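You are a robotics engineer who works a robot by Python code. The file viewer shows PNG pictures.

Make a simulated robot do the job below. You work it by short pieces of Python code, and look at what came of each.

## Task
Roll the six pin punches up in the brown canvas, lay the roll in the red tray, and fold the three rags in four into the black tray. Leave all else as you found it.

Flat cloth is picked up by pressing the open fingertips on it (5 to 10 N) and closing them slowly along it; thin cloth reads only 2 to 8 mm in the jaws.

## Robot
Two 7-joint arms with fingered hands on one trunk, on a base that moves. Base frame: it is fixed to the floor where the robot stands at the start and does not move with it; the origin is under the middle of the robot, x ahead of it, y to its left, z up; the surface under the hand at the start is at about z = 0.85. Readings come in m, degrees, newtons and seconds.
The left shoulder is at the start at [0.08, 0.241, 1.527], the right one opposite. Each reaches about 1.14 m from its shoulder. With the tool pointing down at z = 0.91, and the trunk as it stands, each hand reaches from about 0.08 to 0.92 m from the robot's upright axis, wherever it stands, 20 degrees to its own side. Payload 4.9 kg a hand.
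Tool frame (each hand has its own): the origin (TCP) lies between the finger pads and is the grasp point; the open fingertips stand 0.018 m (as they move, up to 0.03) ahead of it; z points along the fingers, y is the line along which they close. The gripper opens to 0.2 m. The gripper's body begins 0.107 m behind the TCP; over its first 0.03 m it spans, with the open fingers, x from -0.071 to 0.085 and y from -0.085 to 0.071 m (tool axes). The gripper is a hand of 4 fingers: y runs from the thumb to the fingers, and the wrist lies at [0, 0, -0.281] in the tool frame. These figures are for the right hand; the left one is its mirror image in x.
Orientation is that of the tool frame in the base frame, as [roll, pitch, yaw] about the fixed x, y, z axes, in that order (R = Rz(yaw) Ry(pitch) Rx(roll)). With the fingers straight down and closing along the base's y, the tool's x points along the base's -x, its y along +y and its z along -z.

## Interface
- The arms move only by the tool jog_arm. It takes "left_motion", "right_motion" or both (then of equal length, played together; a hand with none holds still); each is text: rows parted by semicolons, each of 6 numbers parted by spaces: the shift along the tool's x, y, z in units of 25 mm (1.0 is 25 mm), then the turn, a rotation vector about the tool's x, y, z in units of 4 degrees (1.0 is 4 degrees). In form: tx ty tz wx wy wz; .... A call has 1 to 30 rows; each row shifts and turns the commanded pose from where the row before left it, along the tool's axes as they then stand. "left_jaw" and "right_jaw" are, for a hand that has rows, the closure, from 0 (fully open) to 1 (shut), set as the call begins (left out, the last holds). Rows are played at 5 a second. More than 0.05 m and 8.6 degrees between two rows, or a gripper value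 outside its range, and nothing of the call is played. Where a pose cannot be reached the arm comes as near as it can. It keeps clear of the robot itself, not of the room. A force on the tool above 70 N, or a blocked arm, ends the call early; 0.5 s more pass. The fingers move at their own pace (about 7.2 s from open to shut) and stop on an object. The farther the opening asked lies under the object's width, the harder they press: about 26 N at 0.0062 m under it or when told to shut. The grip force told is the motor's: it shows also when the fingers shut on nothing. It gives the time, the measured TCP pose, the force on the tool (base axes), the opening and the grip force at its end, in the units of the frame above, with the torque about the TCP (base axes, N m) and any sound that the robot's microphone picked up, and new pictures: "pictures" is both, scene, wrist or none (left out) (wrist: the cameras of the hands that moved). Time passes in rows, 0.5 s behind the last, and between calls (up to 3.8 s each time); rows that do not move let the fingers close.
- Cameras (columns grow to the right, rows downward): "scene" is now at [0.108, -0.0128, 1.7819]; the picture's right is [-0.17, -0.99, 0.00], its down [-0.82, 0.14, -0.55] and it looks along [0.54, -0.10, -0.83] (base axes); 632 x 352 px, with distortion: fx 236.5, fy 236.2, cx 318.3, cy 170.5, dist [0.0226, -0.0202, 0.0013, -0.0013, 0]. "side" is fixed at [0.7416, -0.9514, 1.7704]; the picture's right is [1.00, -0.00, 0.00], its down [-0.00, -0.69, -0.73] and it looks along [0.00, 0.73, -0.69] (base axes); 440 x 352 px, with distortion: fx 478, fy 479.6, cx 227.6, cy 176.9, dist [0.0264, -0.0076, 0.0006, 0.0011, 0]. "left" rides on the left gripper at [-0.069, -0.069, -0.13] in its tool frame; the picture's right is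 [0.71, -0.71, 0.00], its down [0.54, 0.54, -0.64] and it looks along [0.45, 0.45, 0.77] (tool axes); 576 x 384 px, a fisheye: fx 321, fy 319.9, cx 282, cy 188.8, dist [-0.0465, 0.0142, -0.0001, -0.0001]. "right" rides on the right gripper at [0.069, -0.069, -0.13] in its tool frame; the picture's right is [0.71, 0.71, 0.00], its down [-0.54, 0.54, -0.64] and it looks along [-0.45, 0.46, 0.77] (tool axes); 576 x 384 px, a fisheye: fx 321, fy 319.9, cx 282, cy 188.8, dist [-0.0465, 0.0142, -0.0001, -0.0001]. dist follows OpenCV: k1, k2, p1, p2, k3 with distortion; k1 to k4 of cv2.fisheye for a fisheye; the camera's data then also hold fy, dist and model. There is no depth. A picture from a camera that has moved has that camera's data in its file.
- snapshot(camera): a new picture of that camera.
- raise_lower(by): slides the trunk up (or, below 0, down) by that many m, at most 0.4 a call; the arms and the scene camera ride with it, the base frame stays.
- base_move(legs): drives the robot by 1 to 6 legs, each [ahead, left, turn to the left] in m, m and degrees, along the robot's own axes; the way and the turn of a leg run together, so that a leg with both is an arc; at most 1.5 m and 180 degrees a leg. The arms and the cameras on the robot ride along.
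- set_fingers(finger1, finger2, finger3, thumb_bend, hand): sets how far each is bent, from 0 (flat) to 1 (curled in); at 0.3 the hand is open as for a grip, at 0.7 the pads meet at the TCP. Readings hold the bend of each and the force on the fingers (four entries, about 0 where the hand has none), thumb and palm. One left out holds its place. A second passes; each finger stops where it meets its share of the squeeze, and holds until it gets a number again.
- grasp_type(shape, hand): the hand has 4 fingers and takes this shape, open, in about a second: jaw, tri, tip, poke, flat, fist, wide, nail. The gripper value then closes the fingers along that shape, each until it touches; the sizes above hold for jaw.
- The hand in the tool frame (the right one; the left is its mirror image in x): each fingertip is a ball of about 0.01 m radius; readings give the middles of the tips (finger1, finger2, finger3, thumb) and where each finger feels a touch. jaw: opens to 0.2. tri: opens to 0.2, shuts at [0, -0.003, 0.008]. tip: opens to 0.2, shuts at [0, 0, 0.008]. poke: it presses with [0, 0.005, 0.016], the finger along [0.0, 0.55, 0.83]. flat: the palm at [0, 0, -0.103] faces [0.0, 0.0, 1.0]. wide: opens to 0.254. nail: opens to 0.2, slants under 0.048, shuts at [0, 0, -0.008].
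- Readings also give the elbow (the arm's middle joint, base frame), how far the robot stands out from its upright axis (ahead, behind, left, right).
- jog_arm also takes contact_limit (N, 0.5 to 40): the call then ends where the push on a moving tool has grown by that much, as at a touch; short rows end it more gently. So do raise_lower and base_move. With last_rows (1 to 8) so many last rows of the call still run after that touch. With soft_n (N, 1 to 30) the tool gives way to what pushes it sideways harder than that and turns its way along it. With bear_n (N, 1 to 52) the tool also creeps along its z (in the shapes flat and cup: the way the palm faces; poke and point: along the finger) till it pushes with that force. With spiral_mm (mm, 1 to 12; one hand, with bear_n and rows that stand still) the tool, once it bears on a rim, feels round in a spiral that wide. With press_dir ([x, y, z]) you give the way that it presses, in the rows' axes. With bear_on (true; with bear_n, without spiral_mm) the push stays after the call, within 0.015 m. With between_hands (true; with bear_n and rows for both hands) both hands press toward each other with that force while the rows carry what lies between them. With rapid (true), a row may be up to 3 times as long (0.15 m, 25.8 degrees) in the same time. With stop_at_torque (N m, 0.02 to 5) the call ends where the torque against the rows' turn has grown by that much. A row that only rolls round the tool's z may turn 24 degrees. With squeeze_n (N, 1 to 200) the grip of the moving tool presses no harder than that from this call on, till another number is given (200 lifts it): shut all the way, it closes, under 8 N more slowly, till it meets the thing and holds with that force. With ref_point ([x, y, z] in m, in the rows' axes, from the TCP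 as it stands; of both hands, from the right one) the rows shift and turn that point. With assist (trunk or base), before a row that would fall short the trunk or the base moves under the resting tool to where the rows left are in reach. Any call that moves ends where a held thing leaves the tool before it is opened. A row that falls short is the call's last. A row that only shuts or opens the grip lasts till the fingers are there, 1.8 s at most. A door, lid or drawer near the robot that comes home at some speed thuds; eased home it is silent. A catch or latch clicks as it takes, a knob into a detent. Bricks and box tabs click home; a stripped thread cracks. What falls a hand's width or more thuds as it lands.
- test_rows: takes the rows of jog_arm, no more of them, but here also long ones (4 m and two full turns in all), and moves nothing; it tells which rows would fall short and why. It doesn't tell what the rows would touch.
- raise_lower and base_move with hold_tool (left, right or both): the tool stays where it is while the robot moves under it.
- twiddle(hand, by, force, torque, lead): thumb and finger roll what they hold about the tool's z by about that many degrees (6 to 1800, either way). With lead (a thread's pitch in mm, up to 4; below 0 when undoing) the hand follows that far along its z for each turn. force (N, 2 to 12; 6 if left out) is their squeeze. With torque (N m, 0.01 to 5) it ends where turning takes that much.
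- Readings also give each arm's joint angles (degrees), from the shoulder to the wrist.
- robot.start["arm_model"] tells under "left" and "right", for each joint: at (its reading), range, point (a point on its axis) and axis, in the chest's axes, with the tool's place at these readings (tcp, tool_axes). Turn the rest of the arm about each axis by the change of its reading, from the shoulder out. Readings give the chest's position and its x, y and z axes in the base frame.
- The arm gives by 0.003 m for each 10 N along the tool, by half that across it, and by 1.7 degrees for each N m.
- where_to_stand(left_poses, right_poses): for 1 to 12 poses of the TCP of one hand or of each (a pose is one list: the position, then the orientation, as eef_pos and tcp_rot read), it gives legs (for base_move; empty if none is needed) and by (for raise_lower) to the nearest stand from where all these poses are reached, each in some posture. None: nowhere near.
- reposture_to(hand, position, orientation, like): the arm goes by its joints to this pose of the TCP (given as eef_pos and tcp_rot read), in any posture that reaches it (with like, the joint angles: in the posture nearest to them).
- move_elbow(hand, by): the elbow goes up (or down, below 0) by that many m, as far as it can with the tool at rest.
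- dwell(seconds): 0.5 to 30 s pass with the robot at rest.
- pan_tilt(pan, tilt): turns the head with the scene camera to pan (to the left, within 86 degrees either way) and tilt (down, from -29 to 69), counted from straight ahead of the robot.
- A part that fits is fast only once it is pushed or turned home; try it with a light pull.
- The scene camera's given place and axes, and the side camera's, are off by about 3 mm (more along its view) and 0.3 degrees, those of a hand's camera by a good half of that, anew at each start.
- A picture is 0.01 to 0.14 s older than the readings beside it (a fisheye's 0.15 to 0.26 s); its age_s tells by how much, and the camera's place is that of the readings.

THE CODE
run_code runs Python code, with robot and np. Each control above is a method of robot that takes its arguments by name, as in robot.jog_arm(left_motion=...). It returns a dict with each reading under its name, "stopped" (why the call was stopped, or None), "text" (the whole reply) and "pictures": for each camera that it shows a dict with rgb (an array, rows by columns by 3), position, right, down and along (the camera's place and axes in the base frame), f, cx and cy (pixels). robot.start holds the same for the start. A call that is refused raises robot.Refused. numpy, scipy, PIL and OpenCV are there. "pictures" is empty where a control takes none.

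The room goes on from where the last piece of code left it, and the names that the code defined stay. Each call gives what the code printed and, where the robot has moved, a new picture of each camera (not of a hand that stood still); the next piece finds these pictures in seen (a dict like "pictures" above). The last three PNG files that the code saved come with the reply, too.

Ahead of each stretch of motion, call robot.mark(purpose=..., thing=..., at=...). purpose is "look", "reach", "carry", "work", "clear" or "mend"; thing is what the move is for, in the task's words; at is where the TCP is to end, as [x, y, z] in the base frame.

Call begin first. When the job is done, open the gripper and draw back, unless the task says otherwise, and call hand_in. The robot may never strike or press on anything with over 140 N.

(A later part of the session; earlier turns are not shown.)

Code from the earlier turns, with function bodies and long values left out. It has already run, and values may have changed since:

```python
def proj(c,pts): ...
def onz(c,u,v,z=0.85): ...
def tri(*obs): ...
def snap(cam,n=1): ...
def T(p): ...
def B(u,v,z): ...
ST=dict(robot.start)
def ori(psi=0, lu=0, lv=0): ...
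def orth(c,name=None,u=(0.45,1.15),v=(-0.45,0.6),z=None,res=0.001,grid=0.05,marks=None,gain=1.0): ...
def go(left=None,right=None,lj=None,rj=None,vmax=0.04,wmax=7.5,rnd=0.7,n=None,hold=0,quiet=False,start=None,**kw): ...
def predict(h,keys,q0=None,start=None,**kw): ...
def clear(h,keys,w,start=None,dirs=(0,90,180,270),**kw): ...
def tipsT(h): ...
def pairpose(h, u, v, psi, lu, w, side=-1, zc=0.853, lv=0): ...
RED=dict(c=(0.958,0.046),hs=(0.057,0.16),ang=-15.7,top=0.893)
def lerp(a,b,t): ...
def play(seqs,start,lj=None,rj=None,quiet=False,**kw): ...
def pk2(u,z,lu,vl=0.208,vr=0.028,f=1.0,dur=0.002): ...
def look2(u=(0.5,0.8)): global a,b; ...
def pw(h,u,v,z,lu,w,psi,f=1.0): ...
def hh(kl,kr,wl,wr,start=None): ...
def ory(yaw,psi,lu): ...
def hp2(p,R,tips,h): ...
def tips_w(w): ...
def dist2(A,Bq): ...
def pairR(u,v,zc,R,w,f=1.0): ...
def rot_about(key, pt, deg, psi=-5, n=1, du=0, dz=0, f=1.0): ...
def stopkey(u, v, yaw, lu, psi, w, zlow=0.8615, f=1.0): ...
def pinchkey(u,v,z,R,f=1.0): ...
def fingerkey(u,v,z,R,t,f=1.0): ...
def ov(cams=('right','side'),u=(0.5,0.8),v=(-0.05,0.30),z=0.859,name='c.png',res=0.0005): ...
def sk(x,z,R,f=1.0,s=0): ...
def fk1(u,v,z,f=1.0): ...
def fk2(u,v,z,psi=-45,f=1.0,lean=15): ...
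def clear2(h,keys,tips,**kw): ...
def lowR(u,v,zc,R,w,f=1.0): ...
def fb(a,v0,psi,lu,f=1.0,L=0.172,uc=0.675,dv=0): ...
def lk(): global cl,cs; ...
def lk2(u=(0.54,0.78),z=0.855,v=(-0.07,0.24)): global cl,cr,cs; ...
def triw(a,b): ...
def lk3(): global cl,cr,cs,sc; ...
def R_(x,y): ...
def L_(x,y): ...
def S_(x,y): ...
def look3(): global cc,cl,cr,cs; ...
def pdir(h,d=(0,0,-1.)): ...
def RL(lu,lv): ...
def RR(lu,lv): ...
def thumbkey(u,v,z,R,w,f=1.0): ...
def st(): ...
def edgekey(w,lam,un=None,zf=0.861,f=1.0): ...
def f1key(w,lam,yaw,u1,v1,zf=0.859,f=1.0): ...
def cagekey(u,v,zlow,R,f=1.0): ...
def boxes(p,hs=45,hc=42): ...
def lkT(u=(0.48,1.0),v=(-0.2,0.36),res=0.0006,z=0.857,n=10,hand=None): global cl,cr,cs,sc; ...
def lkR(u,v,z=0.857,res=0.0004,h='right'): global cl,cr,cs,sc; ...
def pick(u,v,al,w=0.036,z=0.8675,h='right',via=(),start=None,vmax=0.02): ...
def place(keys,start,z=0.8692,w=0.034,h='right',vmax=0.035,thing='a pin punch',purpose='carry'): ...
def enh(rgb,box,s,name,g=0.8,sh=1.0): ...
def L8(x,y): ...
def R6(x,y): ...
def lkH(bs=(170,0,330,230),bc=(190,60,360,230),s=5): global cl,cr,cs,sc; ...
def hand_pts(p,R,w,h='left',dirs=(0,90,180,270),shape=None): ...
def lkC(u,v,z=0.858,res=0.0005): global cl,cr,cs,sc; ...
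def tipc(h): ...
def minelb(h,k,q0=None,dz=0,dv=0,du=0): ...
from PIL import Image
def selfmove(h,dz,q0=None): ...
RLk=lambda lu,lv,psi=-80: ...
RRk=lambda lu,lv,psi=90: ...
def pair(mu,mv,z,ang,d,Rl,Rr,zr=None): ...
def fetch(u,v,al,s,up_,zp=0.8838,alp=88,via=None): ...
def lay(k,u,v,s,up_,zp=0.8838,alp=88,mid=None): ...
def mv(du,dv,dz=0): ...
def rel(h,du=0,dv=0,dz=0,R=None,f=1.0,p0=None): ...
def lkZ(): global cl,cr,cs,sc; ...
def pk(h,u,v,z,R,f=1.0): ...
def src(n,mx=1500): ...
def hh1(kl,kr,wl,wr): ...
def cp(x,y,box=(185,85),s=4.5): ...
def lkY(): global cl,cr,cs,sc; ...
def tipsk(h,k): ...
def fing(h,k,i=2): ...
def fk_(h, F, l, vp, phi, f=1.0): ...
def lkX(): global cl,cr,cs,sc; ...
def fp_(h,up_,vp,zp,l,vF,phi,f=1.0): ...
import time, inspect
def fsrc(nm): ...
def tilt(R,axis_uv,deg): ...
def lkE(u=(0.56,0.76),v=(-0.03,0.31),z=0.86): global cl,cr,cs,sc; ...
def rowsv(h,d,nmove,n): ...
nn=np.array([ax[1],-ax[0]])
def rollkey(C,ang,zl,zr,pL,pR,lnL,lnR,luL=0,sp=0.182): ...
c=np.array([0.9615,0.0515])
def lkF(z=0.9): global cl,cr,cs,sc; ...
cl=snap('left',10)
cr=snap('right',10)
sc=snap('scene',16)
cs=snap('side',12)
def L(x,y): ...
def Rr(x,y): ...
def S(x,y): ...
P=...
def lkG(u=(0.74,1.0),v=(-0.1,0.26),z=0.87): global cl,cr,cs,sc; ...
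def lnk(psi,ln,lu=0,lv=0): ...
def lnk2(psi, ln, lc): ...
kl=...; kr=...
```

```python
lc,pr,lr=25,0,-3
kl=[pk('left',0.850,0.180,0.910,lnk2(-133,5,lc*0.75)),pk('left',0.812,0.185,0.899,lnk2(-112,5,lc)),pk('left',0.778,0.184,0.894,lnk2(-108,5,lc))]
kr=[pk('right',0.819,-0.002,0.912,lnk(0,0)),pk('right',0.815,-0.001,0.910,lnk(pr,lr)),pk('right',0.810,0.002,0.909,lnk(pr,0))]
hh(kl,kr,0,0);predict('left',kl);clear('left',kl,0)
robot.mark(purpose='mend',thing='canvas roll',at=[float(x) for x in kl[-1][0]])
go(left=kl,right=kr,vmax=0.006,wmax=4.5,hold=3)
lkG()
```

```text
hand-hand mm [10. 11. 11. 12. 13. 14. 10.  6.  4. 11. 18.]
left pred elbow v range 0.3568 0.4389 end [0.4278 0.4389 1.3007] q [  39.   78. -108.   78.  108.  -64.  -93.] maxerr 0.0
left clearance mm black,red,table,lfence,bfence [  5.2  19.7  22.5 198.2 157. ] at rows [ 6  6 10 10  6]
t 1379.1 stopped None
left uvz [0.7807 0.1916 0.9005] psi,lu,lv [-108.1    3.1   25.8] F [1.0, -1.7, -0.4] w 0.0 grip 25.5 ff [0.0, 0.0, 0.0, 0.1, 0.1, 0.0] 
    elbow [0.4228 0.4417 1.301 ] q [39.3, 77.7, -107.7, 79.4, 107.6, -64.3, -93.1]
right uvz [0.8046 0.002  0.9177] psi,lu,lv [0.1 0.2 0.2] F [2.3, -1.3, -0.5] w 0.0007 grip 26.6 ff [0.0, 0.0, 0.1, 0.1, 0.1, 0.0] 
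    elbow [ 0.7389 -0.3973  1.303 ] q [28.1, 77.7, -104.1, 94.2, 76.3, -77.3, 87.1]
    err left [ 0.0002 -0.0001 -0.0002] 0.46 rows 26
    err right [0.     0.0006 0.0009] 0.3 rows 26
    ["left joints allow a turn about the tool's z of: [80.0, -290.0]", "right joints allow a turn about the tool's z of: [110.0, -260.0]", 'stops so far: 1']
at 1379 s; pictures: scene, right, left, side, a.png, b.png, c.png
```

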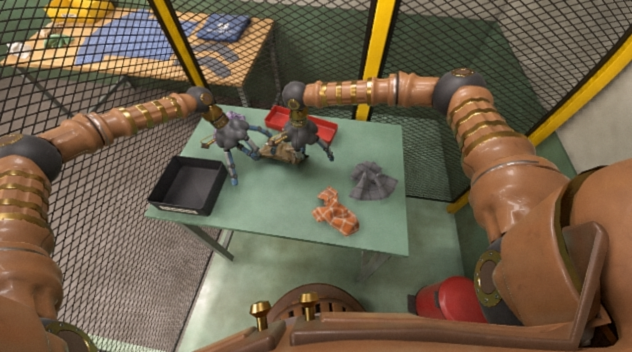

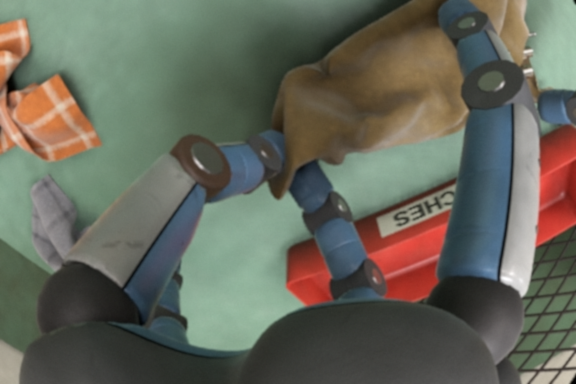

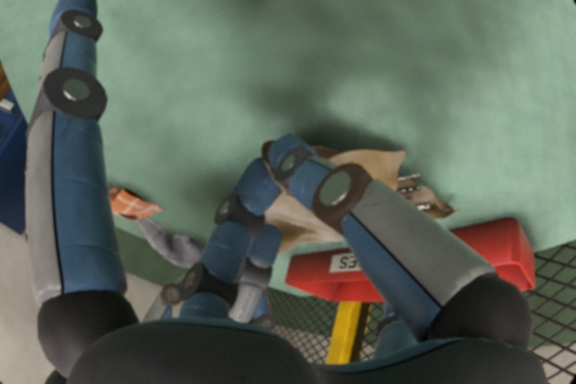

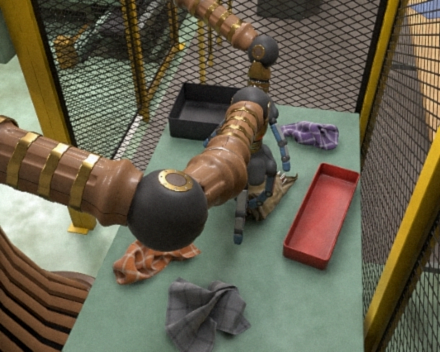

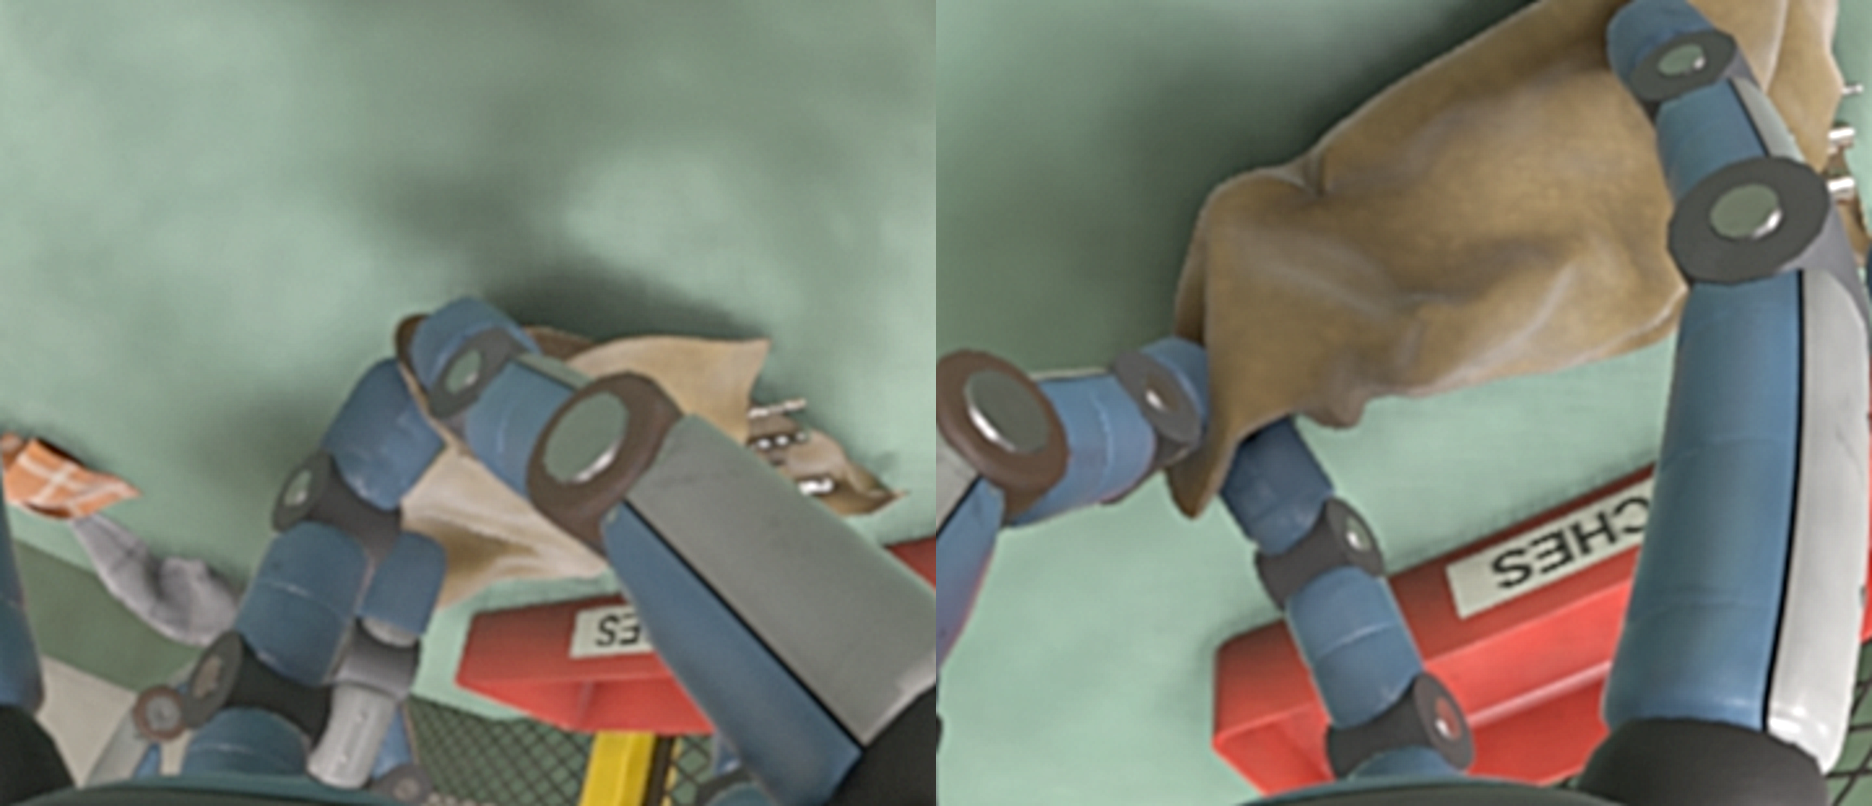

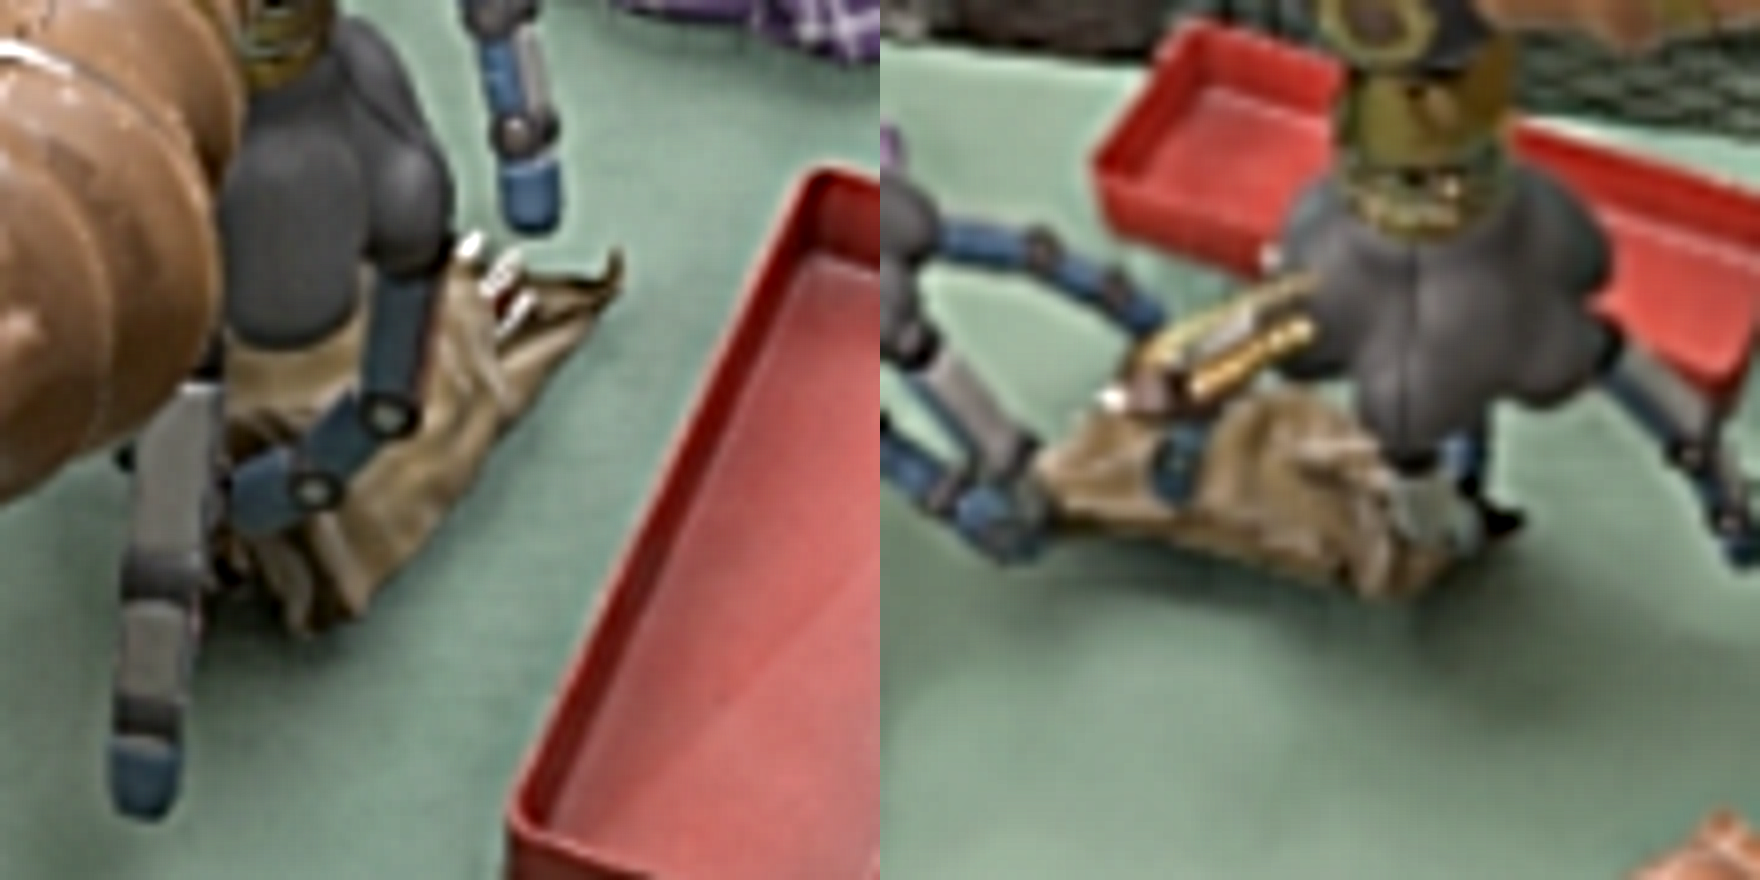

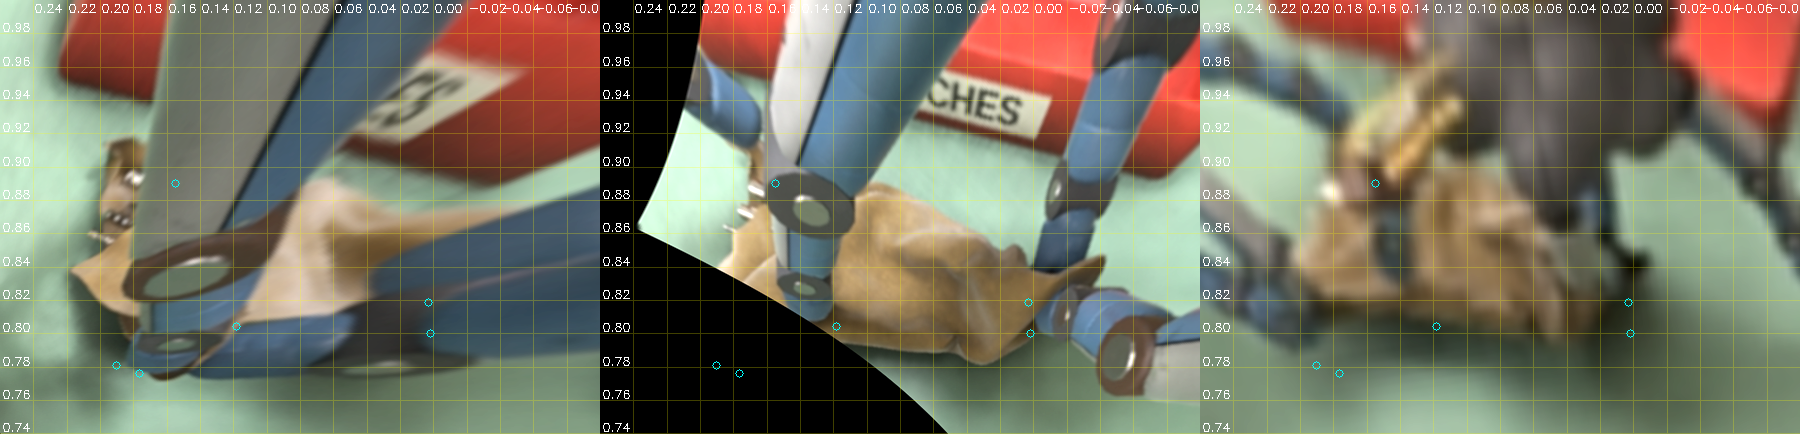

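```python
enh(cl['rgb'],(330,130,480,240),10,'a.png',0.7,1.3)
enh(cs['rgb'],(240,160,310,230),14,'b.png',0.8,1.2)
enh(cr['rgb'],(480,0,576,130),8,'c.png',0.75,1.3)
```

```text
at 1379 s; pictures: a.png, b.png, c.png
```

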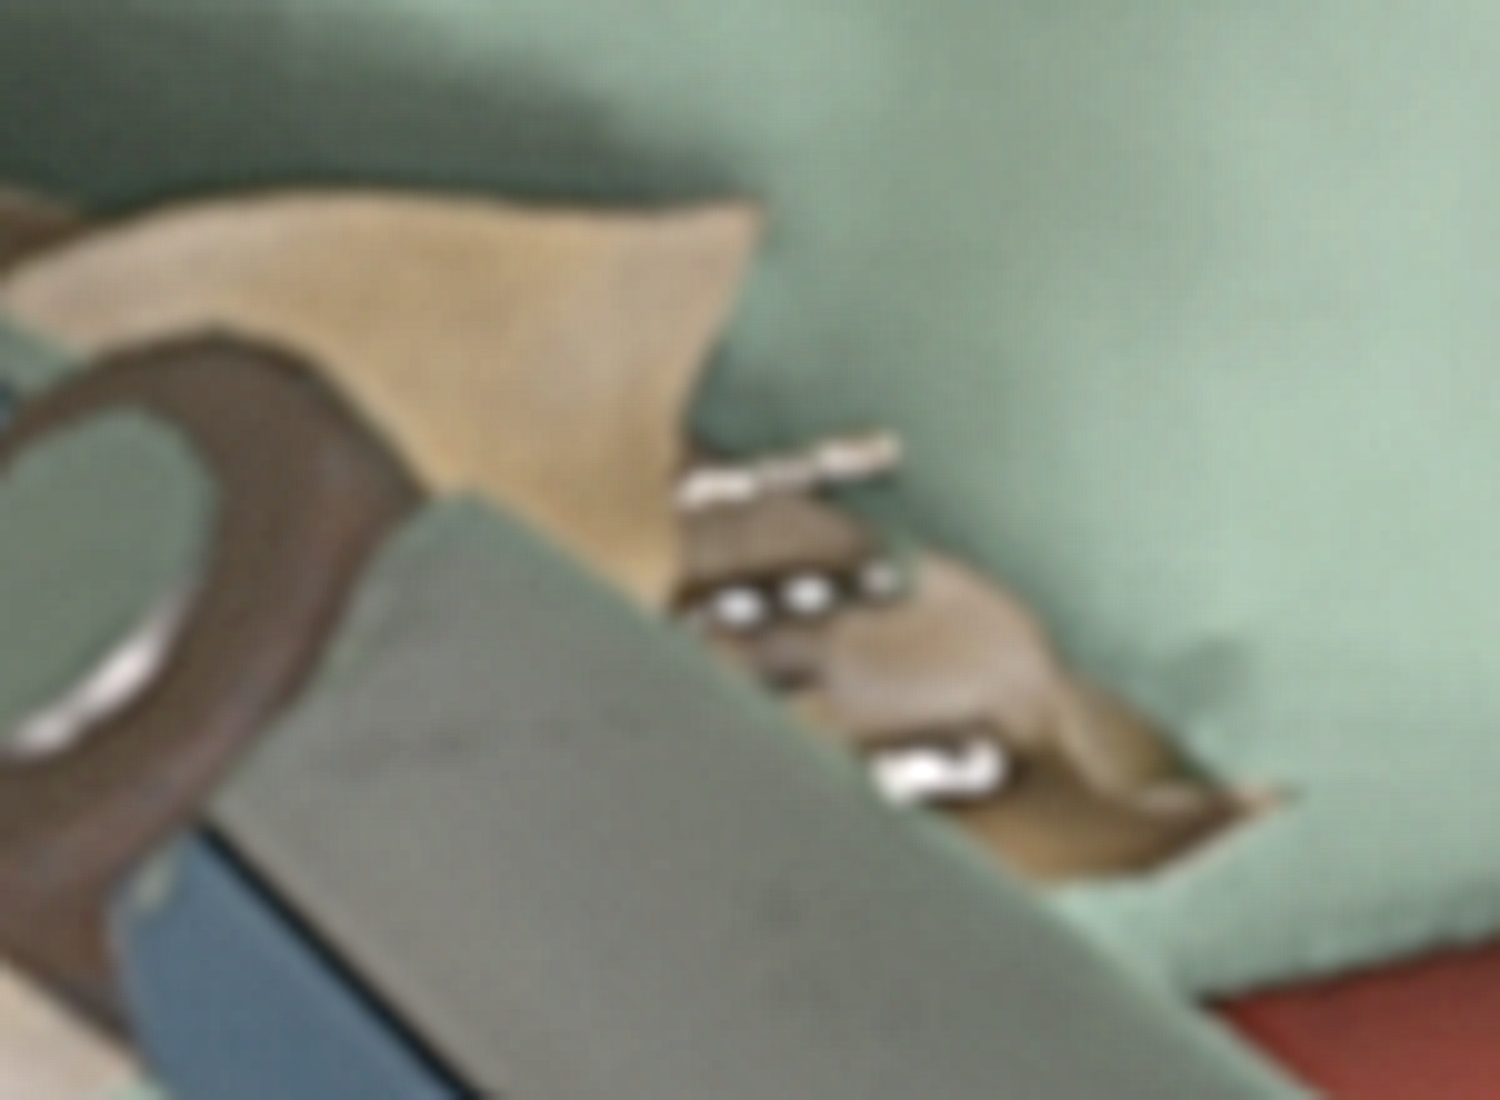

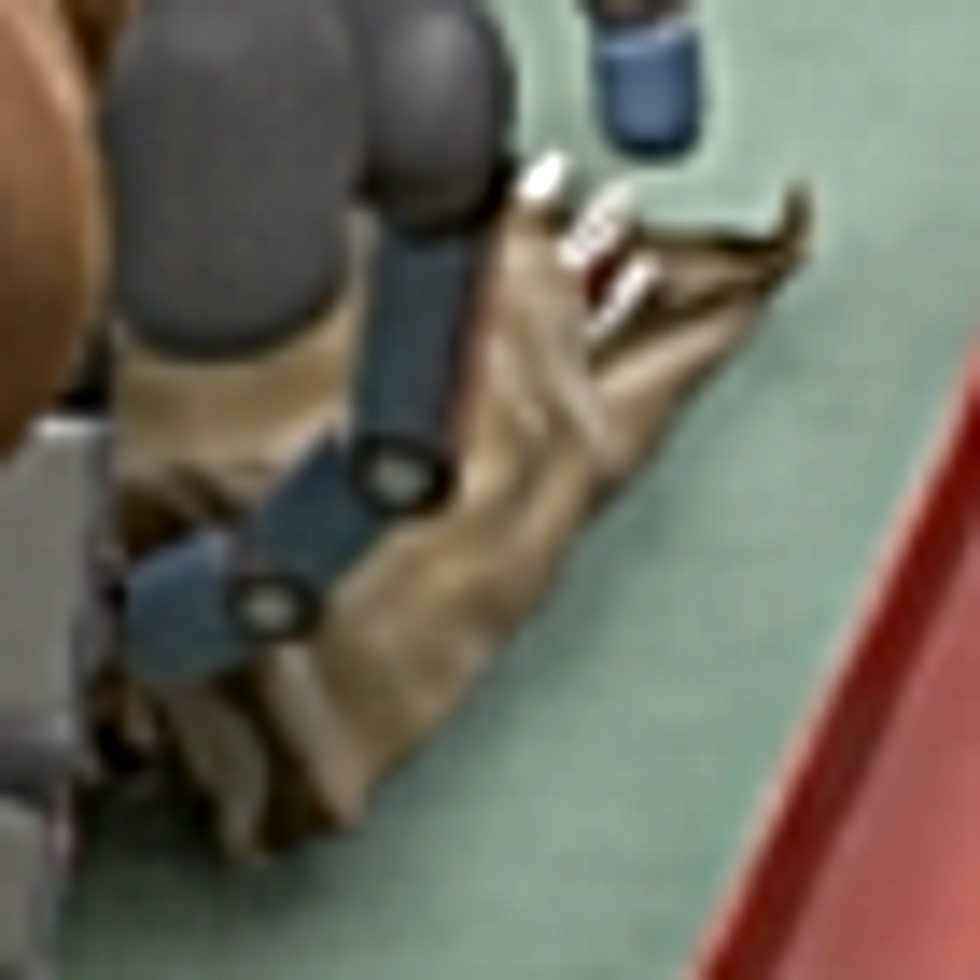

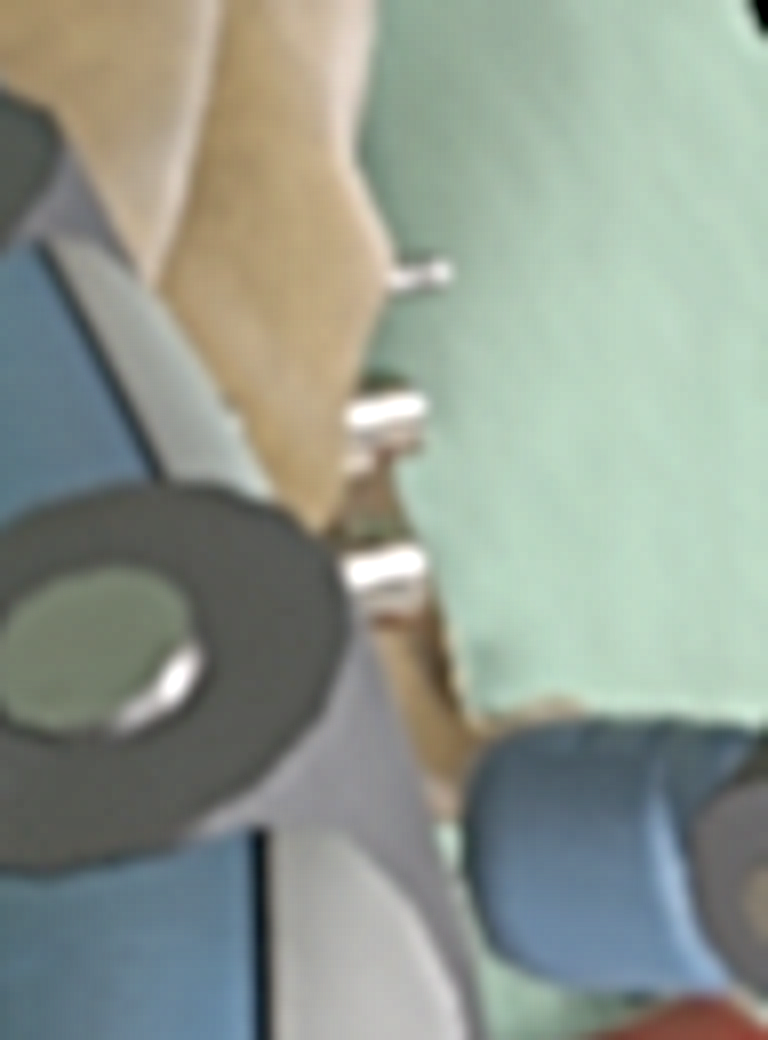

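```python
La=lambda x,y:(cl,330+x/10,130+y/10); Sb=lambda x,y:(cs,240+x/14,160+y/14); Rc=lambda x,y:(cr,480+x/8,y/8)
for nm,o in (('pin1',[La(900,448),Rc(452,270)]),('pin1s',[La(900,448),Sb(558,155)]),('pin2',[La(905,572),Rc(428,405)]),('pin2s',[La(905,572),Sb(625,190)]),('pin3',[La(1005,762),Rc(428,565)]),('pin3s',[La(1005,762),Sb(645,268)]),('flap',[La(1295,797),Sb(800,185)]),('flapR',[La(1295,797),Rc(580,705)])):
    p,e=tri(*o);print(nm,T(p),e)
Sc=lambda x,y:(sc,0,0)
x0,y0=np.ravel(proj(sc,B(0.87,0.08,0.87)))[:2];x0=int(x0)-45;y0=int(y0)-45
S2=lambda x,y:(sc,x0+(x-880)/9.78,y0+y/9.78)
R2=lambda x,y:(cr,180+(x-936)/2.6,y/2.6)
for nm,o in (('head near corner',[S2(1375,590),R2(1215,190)]),('tail corner',[La(765,205),S2(1105,405)]),('far head corner',[Sb(345,830),R2(1350,425)])):
    p,e=tri(*o);print(nm,T(p),e)
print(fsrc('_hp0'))
```

```text
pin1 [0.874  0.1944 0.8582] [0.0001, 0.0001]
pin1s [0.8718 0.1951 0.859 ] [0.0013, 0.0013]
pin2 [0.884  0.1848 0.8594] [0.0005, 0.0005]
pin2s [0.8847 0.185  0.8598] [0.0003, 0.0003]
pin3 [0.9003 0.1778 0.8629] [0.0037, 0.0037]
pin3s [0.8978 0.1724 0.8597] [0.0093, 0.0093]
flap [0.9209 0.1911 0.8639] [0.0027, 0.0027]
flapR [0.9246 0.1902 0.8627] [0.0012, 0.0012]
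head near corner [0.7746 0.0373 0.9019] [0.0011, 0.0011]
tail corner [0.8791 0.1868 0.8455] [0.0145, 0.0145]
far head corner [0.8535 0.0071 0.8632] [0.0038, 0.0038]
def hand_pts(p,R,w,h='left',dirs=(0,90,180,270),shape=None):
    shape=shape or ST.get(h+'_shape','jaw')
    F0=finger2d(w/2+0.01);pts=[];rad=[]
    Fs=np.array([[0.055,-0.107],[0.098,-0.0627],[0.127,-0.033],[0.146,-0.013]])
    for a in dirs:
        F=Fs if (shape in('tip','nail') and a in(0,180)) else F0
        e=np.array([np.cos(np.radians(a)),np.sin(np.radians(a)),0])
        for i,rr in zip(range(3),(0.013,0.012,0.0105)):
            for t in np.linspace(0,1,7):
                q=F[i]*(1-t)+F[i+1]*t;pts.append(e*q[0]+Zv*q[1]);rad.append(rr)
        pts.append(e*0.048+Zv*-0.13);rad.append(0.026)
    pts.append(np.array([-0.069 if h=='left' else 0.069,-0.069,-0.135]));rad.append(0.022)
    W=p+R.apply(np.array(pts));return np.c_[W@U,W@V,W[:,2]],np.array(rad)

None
at 1379 s; pictures: none, as the robot has not moved
```

```python
for nm,a_,b_ in (('pin1',La(682,493),La(900,448)),('pin2',La(690,603),La(905,572)),('pin3',La(880,775),La(1005,762)),('s2',Sb(568,262),Sb(625,190)),('s3',Sb(590,335),Sb(645,268))):
    p=T(onz(*a_,0.859));q=T(onz(*b_,0.859));print(nm,p,q,np.degrees(np.arctan2(q[0]-p[0],q[1]-p[1])))
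for xy in ((700,440),(800,490),(930,545),(1030,620),(1200,770),(1295,797),(1150,875),(1040,885)): print(xy,T(onz(*La(*xy),0.855)))
Image.fromarray(np.hstack([orth(c_,None,u=(0.74,0.96),v=(-0.05,0.25),z=0.86,res=0.00048,gain=1.3,grid=0.02) for c_ in (cs,cr,sc)])).save('c.png')
```

```text
pin1 [0.8668 0.1793 0.859 ] [0.8734 0.1951 0.859 ] 22.67134362198065
pin2 [0.8775 0.1686 0.859 ] [0.8853 0.184  0.859 ] 26.861917844402775
pin3 [0.9067 0.1606 0.859 ] [0.9119 0.1702 0.859 ] 28.442928624363788
s2 [0.8757 0.1633 0.859 ] [0.8848 0.1861 0.859 ] 21.75806926805746
s3 [0.8819 0.1436 0.859 ] [0.8908 0.1643 0.859 ] 23.265368781212
(700, 440) [0.8671 0.1807 0.855 ]
(800, 490) [0.8766 0.1814 0.855 ]
(930, 545) [0.8885 0.1835 0.855 ]
(1030, 620) [0.9016 0.182  0.855 ]
(1200, 770) [0.9295 0.177  0.855 ]
(1295, 797) [0.9388 0.1804 0.855 ]
(1150, 875) [0.9418 0.1613 0.855 ]
(1040, 885) [0.9368 0.1521 0.855 ]
at 1379 s; pictures: c.png
```

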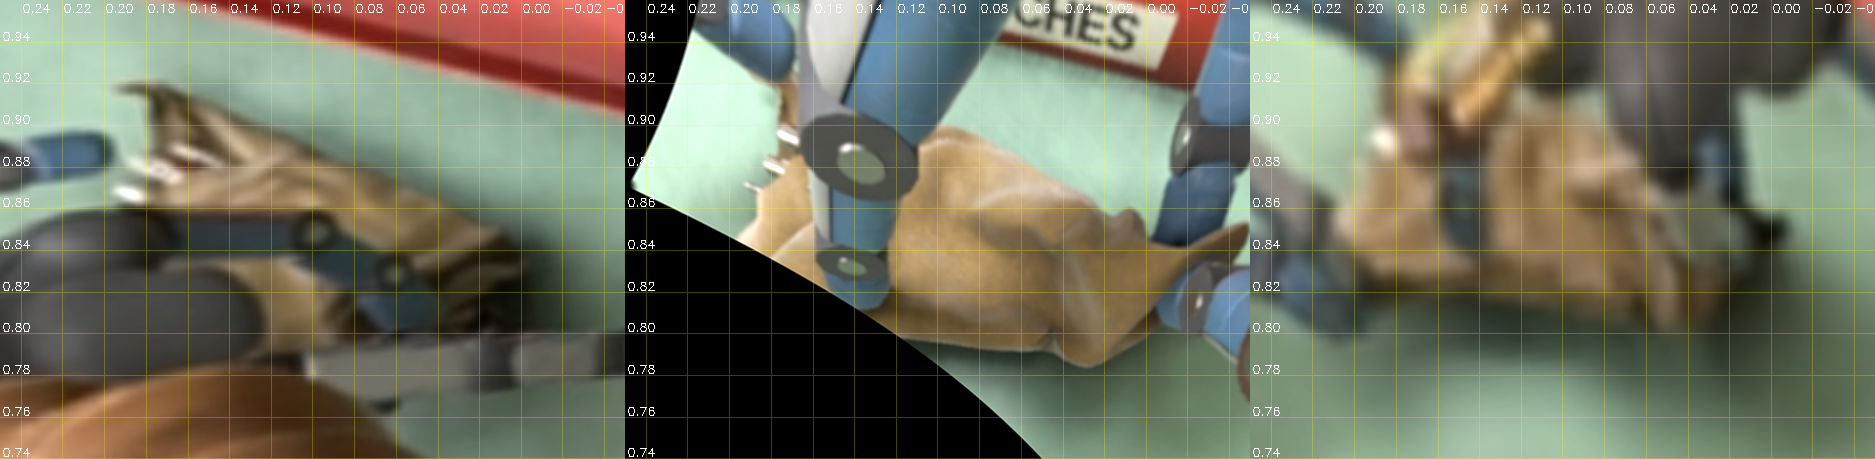

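```python
kl=[pk('left',0.802,0.187,0.916,lnk2(-108,4,24)),pk('left',0.845,0.187,0.933,lnk2(-110,4,19)),pk('left',0.890,0.176,0.927,lnk2(-112,6,14)),pk('left',0.914,0.166,0.900,lnk2(-114,8,10))]
kr=[pk('right',0.809,0.002,0.907,lnk(4,-1)),pk('right',0.808,0.001,0.903,lnk(6,-1)),pk('right',0.808,0.0,0.897,lnk(6,1)),pk('right',0.807,-0.002,0.888,lnk(4,4))]
hh(kl,kr,0,0);predict('left',kl);clear('left',kl,0);clear('right',kr,0)
clear('left',[kl[-1]],0.025,start={'left':kl[-2][:2]})
```

```text
hand-hand mm [10. 14. 41. 60. 59. 60.]
left pred elbow v range 0.3403 0.4337 end [0.5237 0.3403 1.3211] q [  20.   80. -107.   59.  102.  -63.  -96.] maxerr 0.0
left clearance mm black,red,table,lfence,bfence [ 33.4  34.   23.6 198.9  72. ] at rows [0 2 5 0 5]
right clearance mm black,red,table,lfence,bfence [152.2  64.6  18.2 407.  251.4] at rows [1 3 3 0 0]
left clearance mm black,red,table,lfence,bfence [ 59.   36.4  35.4 242.1  72. ] at rows [0 2 2 0 2]
at 1379 s; pictures: none, as the robot has not moved
```

```python
robot.mark(purpose='mend',thing='brown canvas',at=[float(x) for x in kl[-1][0]])
go(left=kl,right=kr,vmax=0.009,wmax=4.5,hold=2)
lkG(u=(0.74,1.0),v=(-0.08,0.26),z=0.865)
print(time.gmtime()[3:5])
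```

```text
t 1383.7 stopped None
left uvz [0.9156 0.1723 0.9088] psi,lu,lv [-113.6   -3.6   12. ] F [-0.7, -1.8, 0.8] w 0.0 grip 26.2 ff [0.0, 0.0, 0.1, 0.1, 0.0, 0.1] 
    elbow [0.5183 0.3473 1.325 ] q [21.6, 80.8, -107.2, 61.9, 100.2, -62.5, -94.1]
right uvz [ 0.802  -0.0042  0.8955] psi,lu,lv [ 3.8  0.3 -4. ] F [0.2, 0.4, -1.9] w 0.0007 grip 25.9 ff [0.0, 0.0, 0.1, 0.0, 0.1, 0.1] 
    elbow [ 0.7321 -0.4209  1.286 ] q [31.4, 75.4, -105.4, 95.7, 73.8, -72.7, 82.5]
    err left [ 0.0001 -0.      0.0002] 0.67 rows 22
    err right [-0.0003 -0.0008  0.0001] 0.2 rows 22
    ["left joints allow a turn about the tool's z of: [70.0, -280.0]", "right joints allow a turn about the tool's z of: [130.0, -250.0]", 'stops so far: 1']
(1, 56)
at 1384 s; pictures: scene, right, left, side, a.png, b.png, c.png
```

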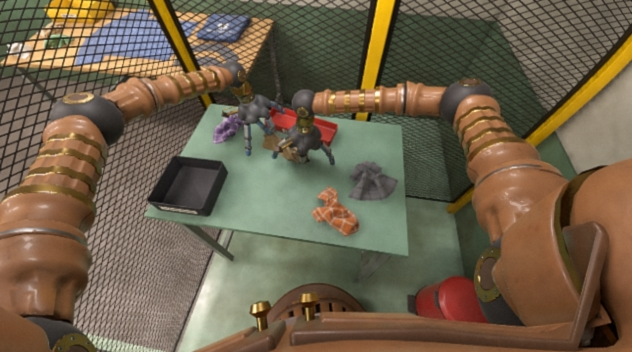

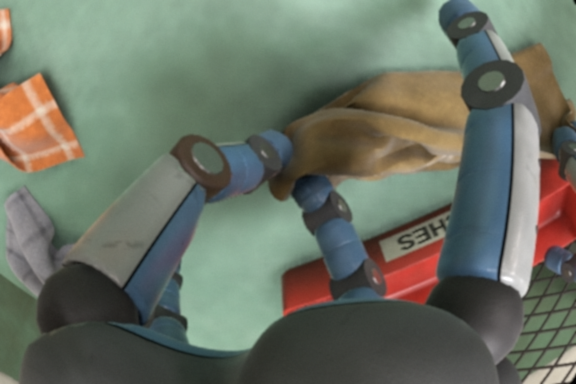

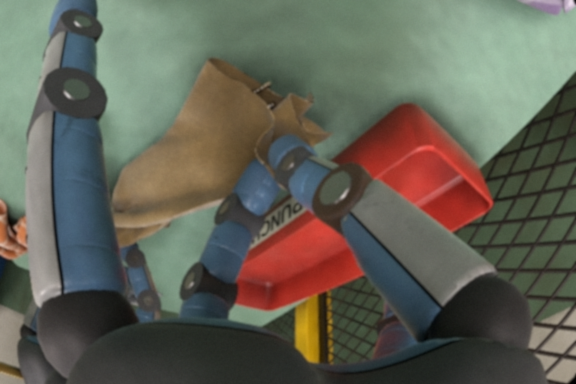

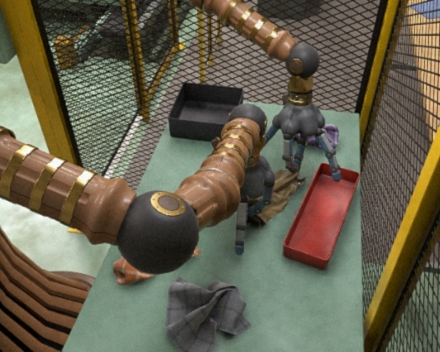

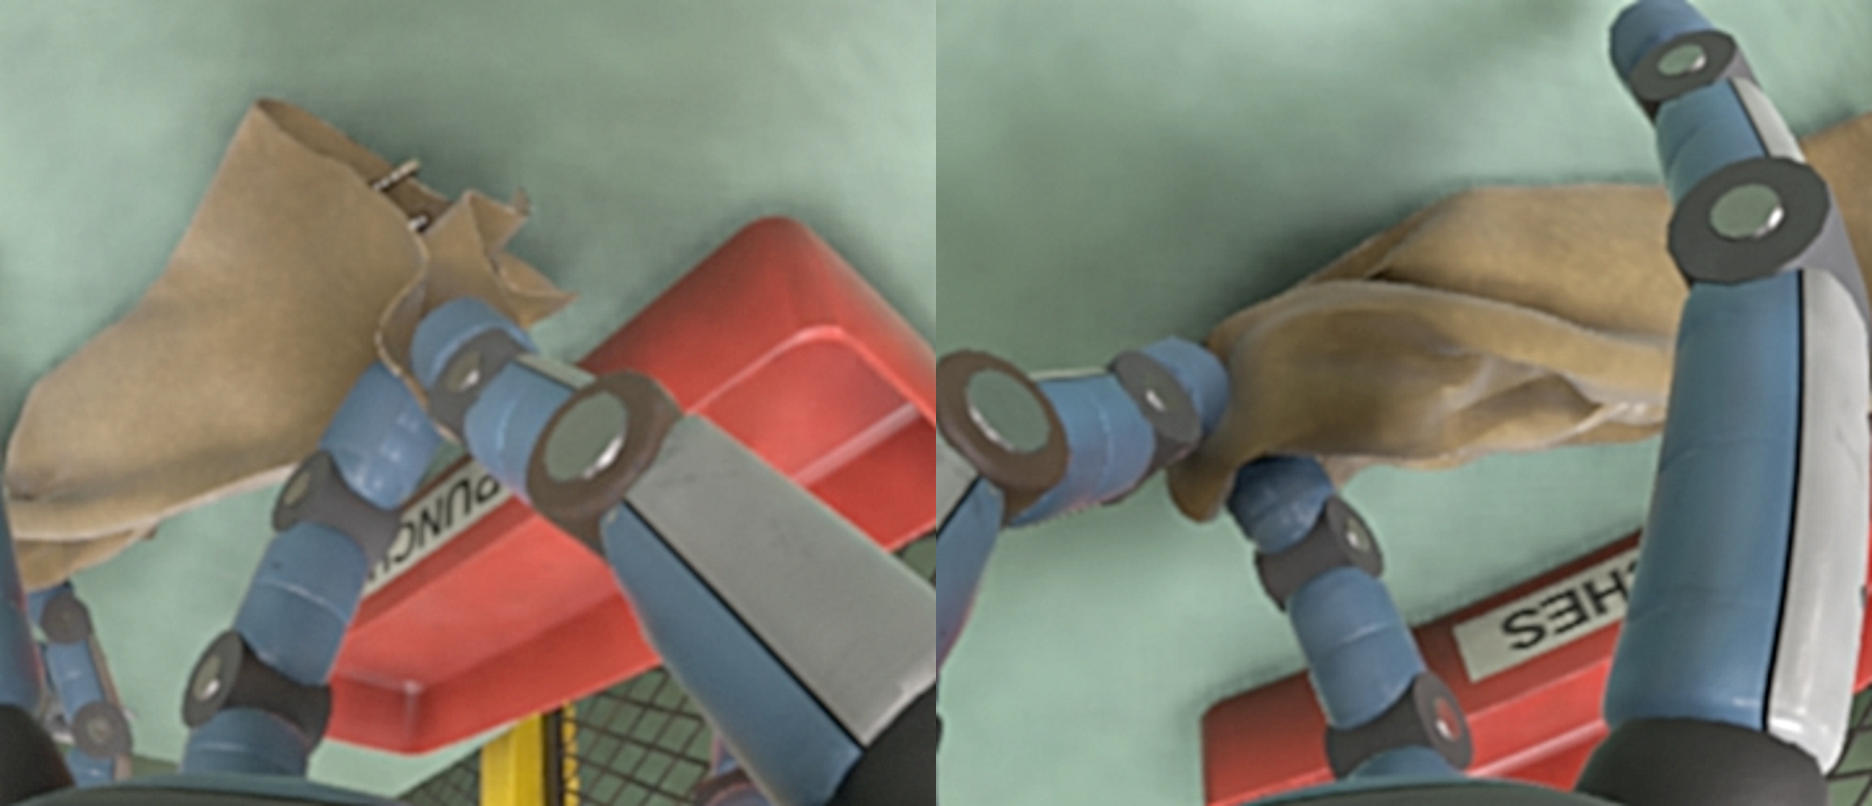

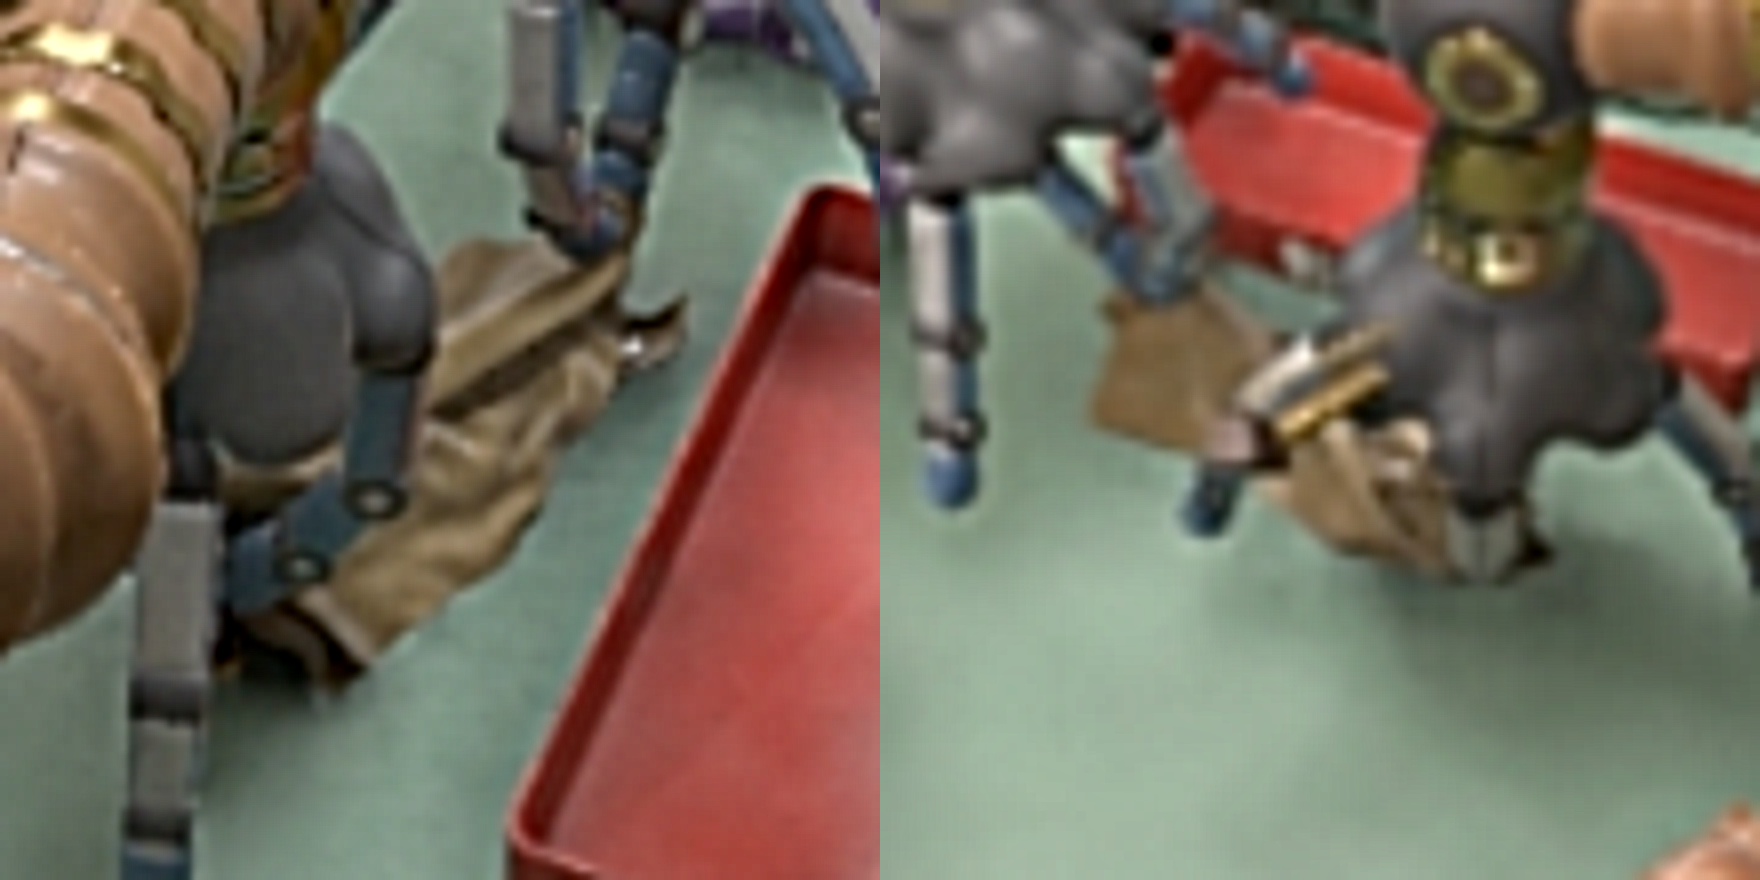

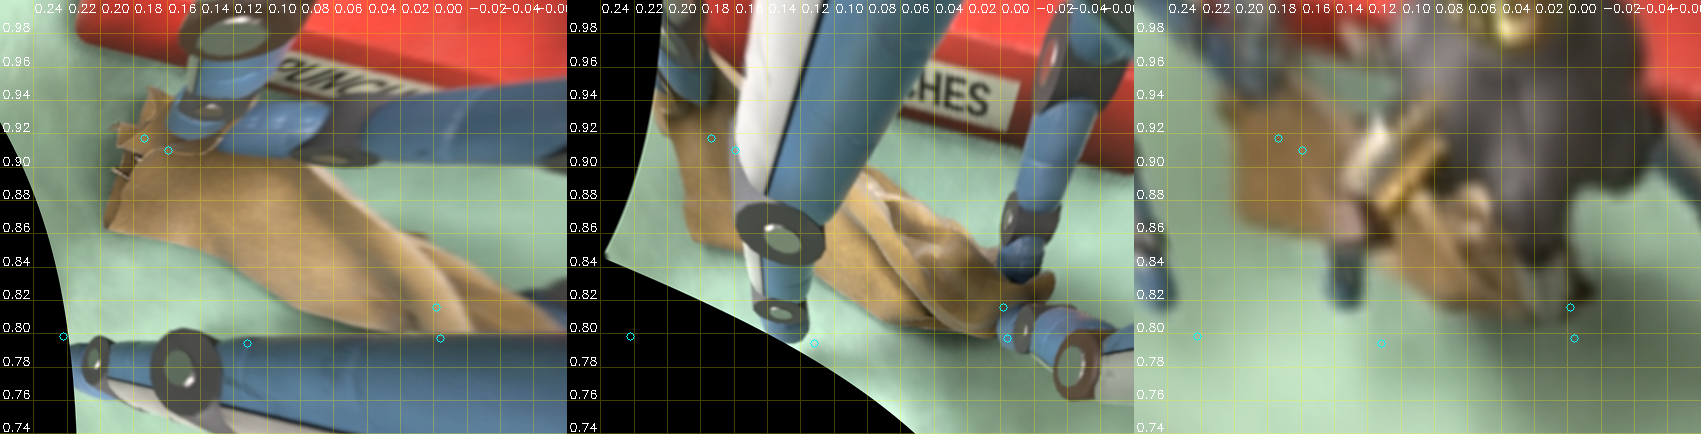

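```python
enh(cl['rgb'],(190,45,350,190),8,'a.png',0.7,1.3)
enh(cs['rgb'],(240,155,320,235),13,'b.png',0.8,1.2)
enh(cr['rgb'],(260,30,576,215),5,'c.png',0.75,1.3)
```

```text
at 1384 s; pictures: a.png, b.png, c.png
```

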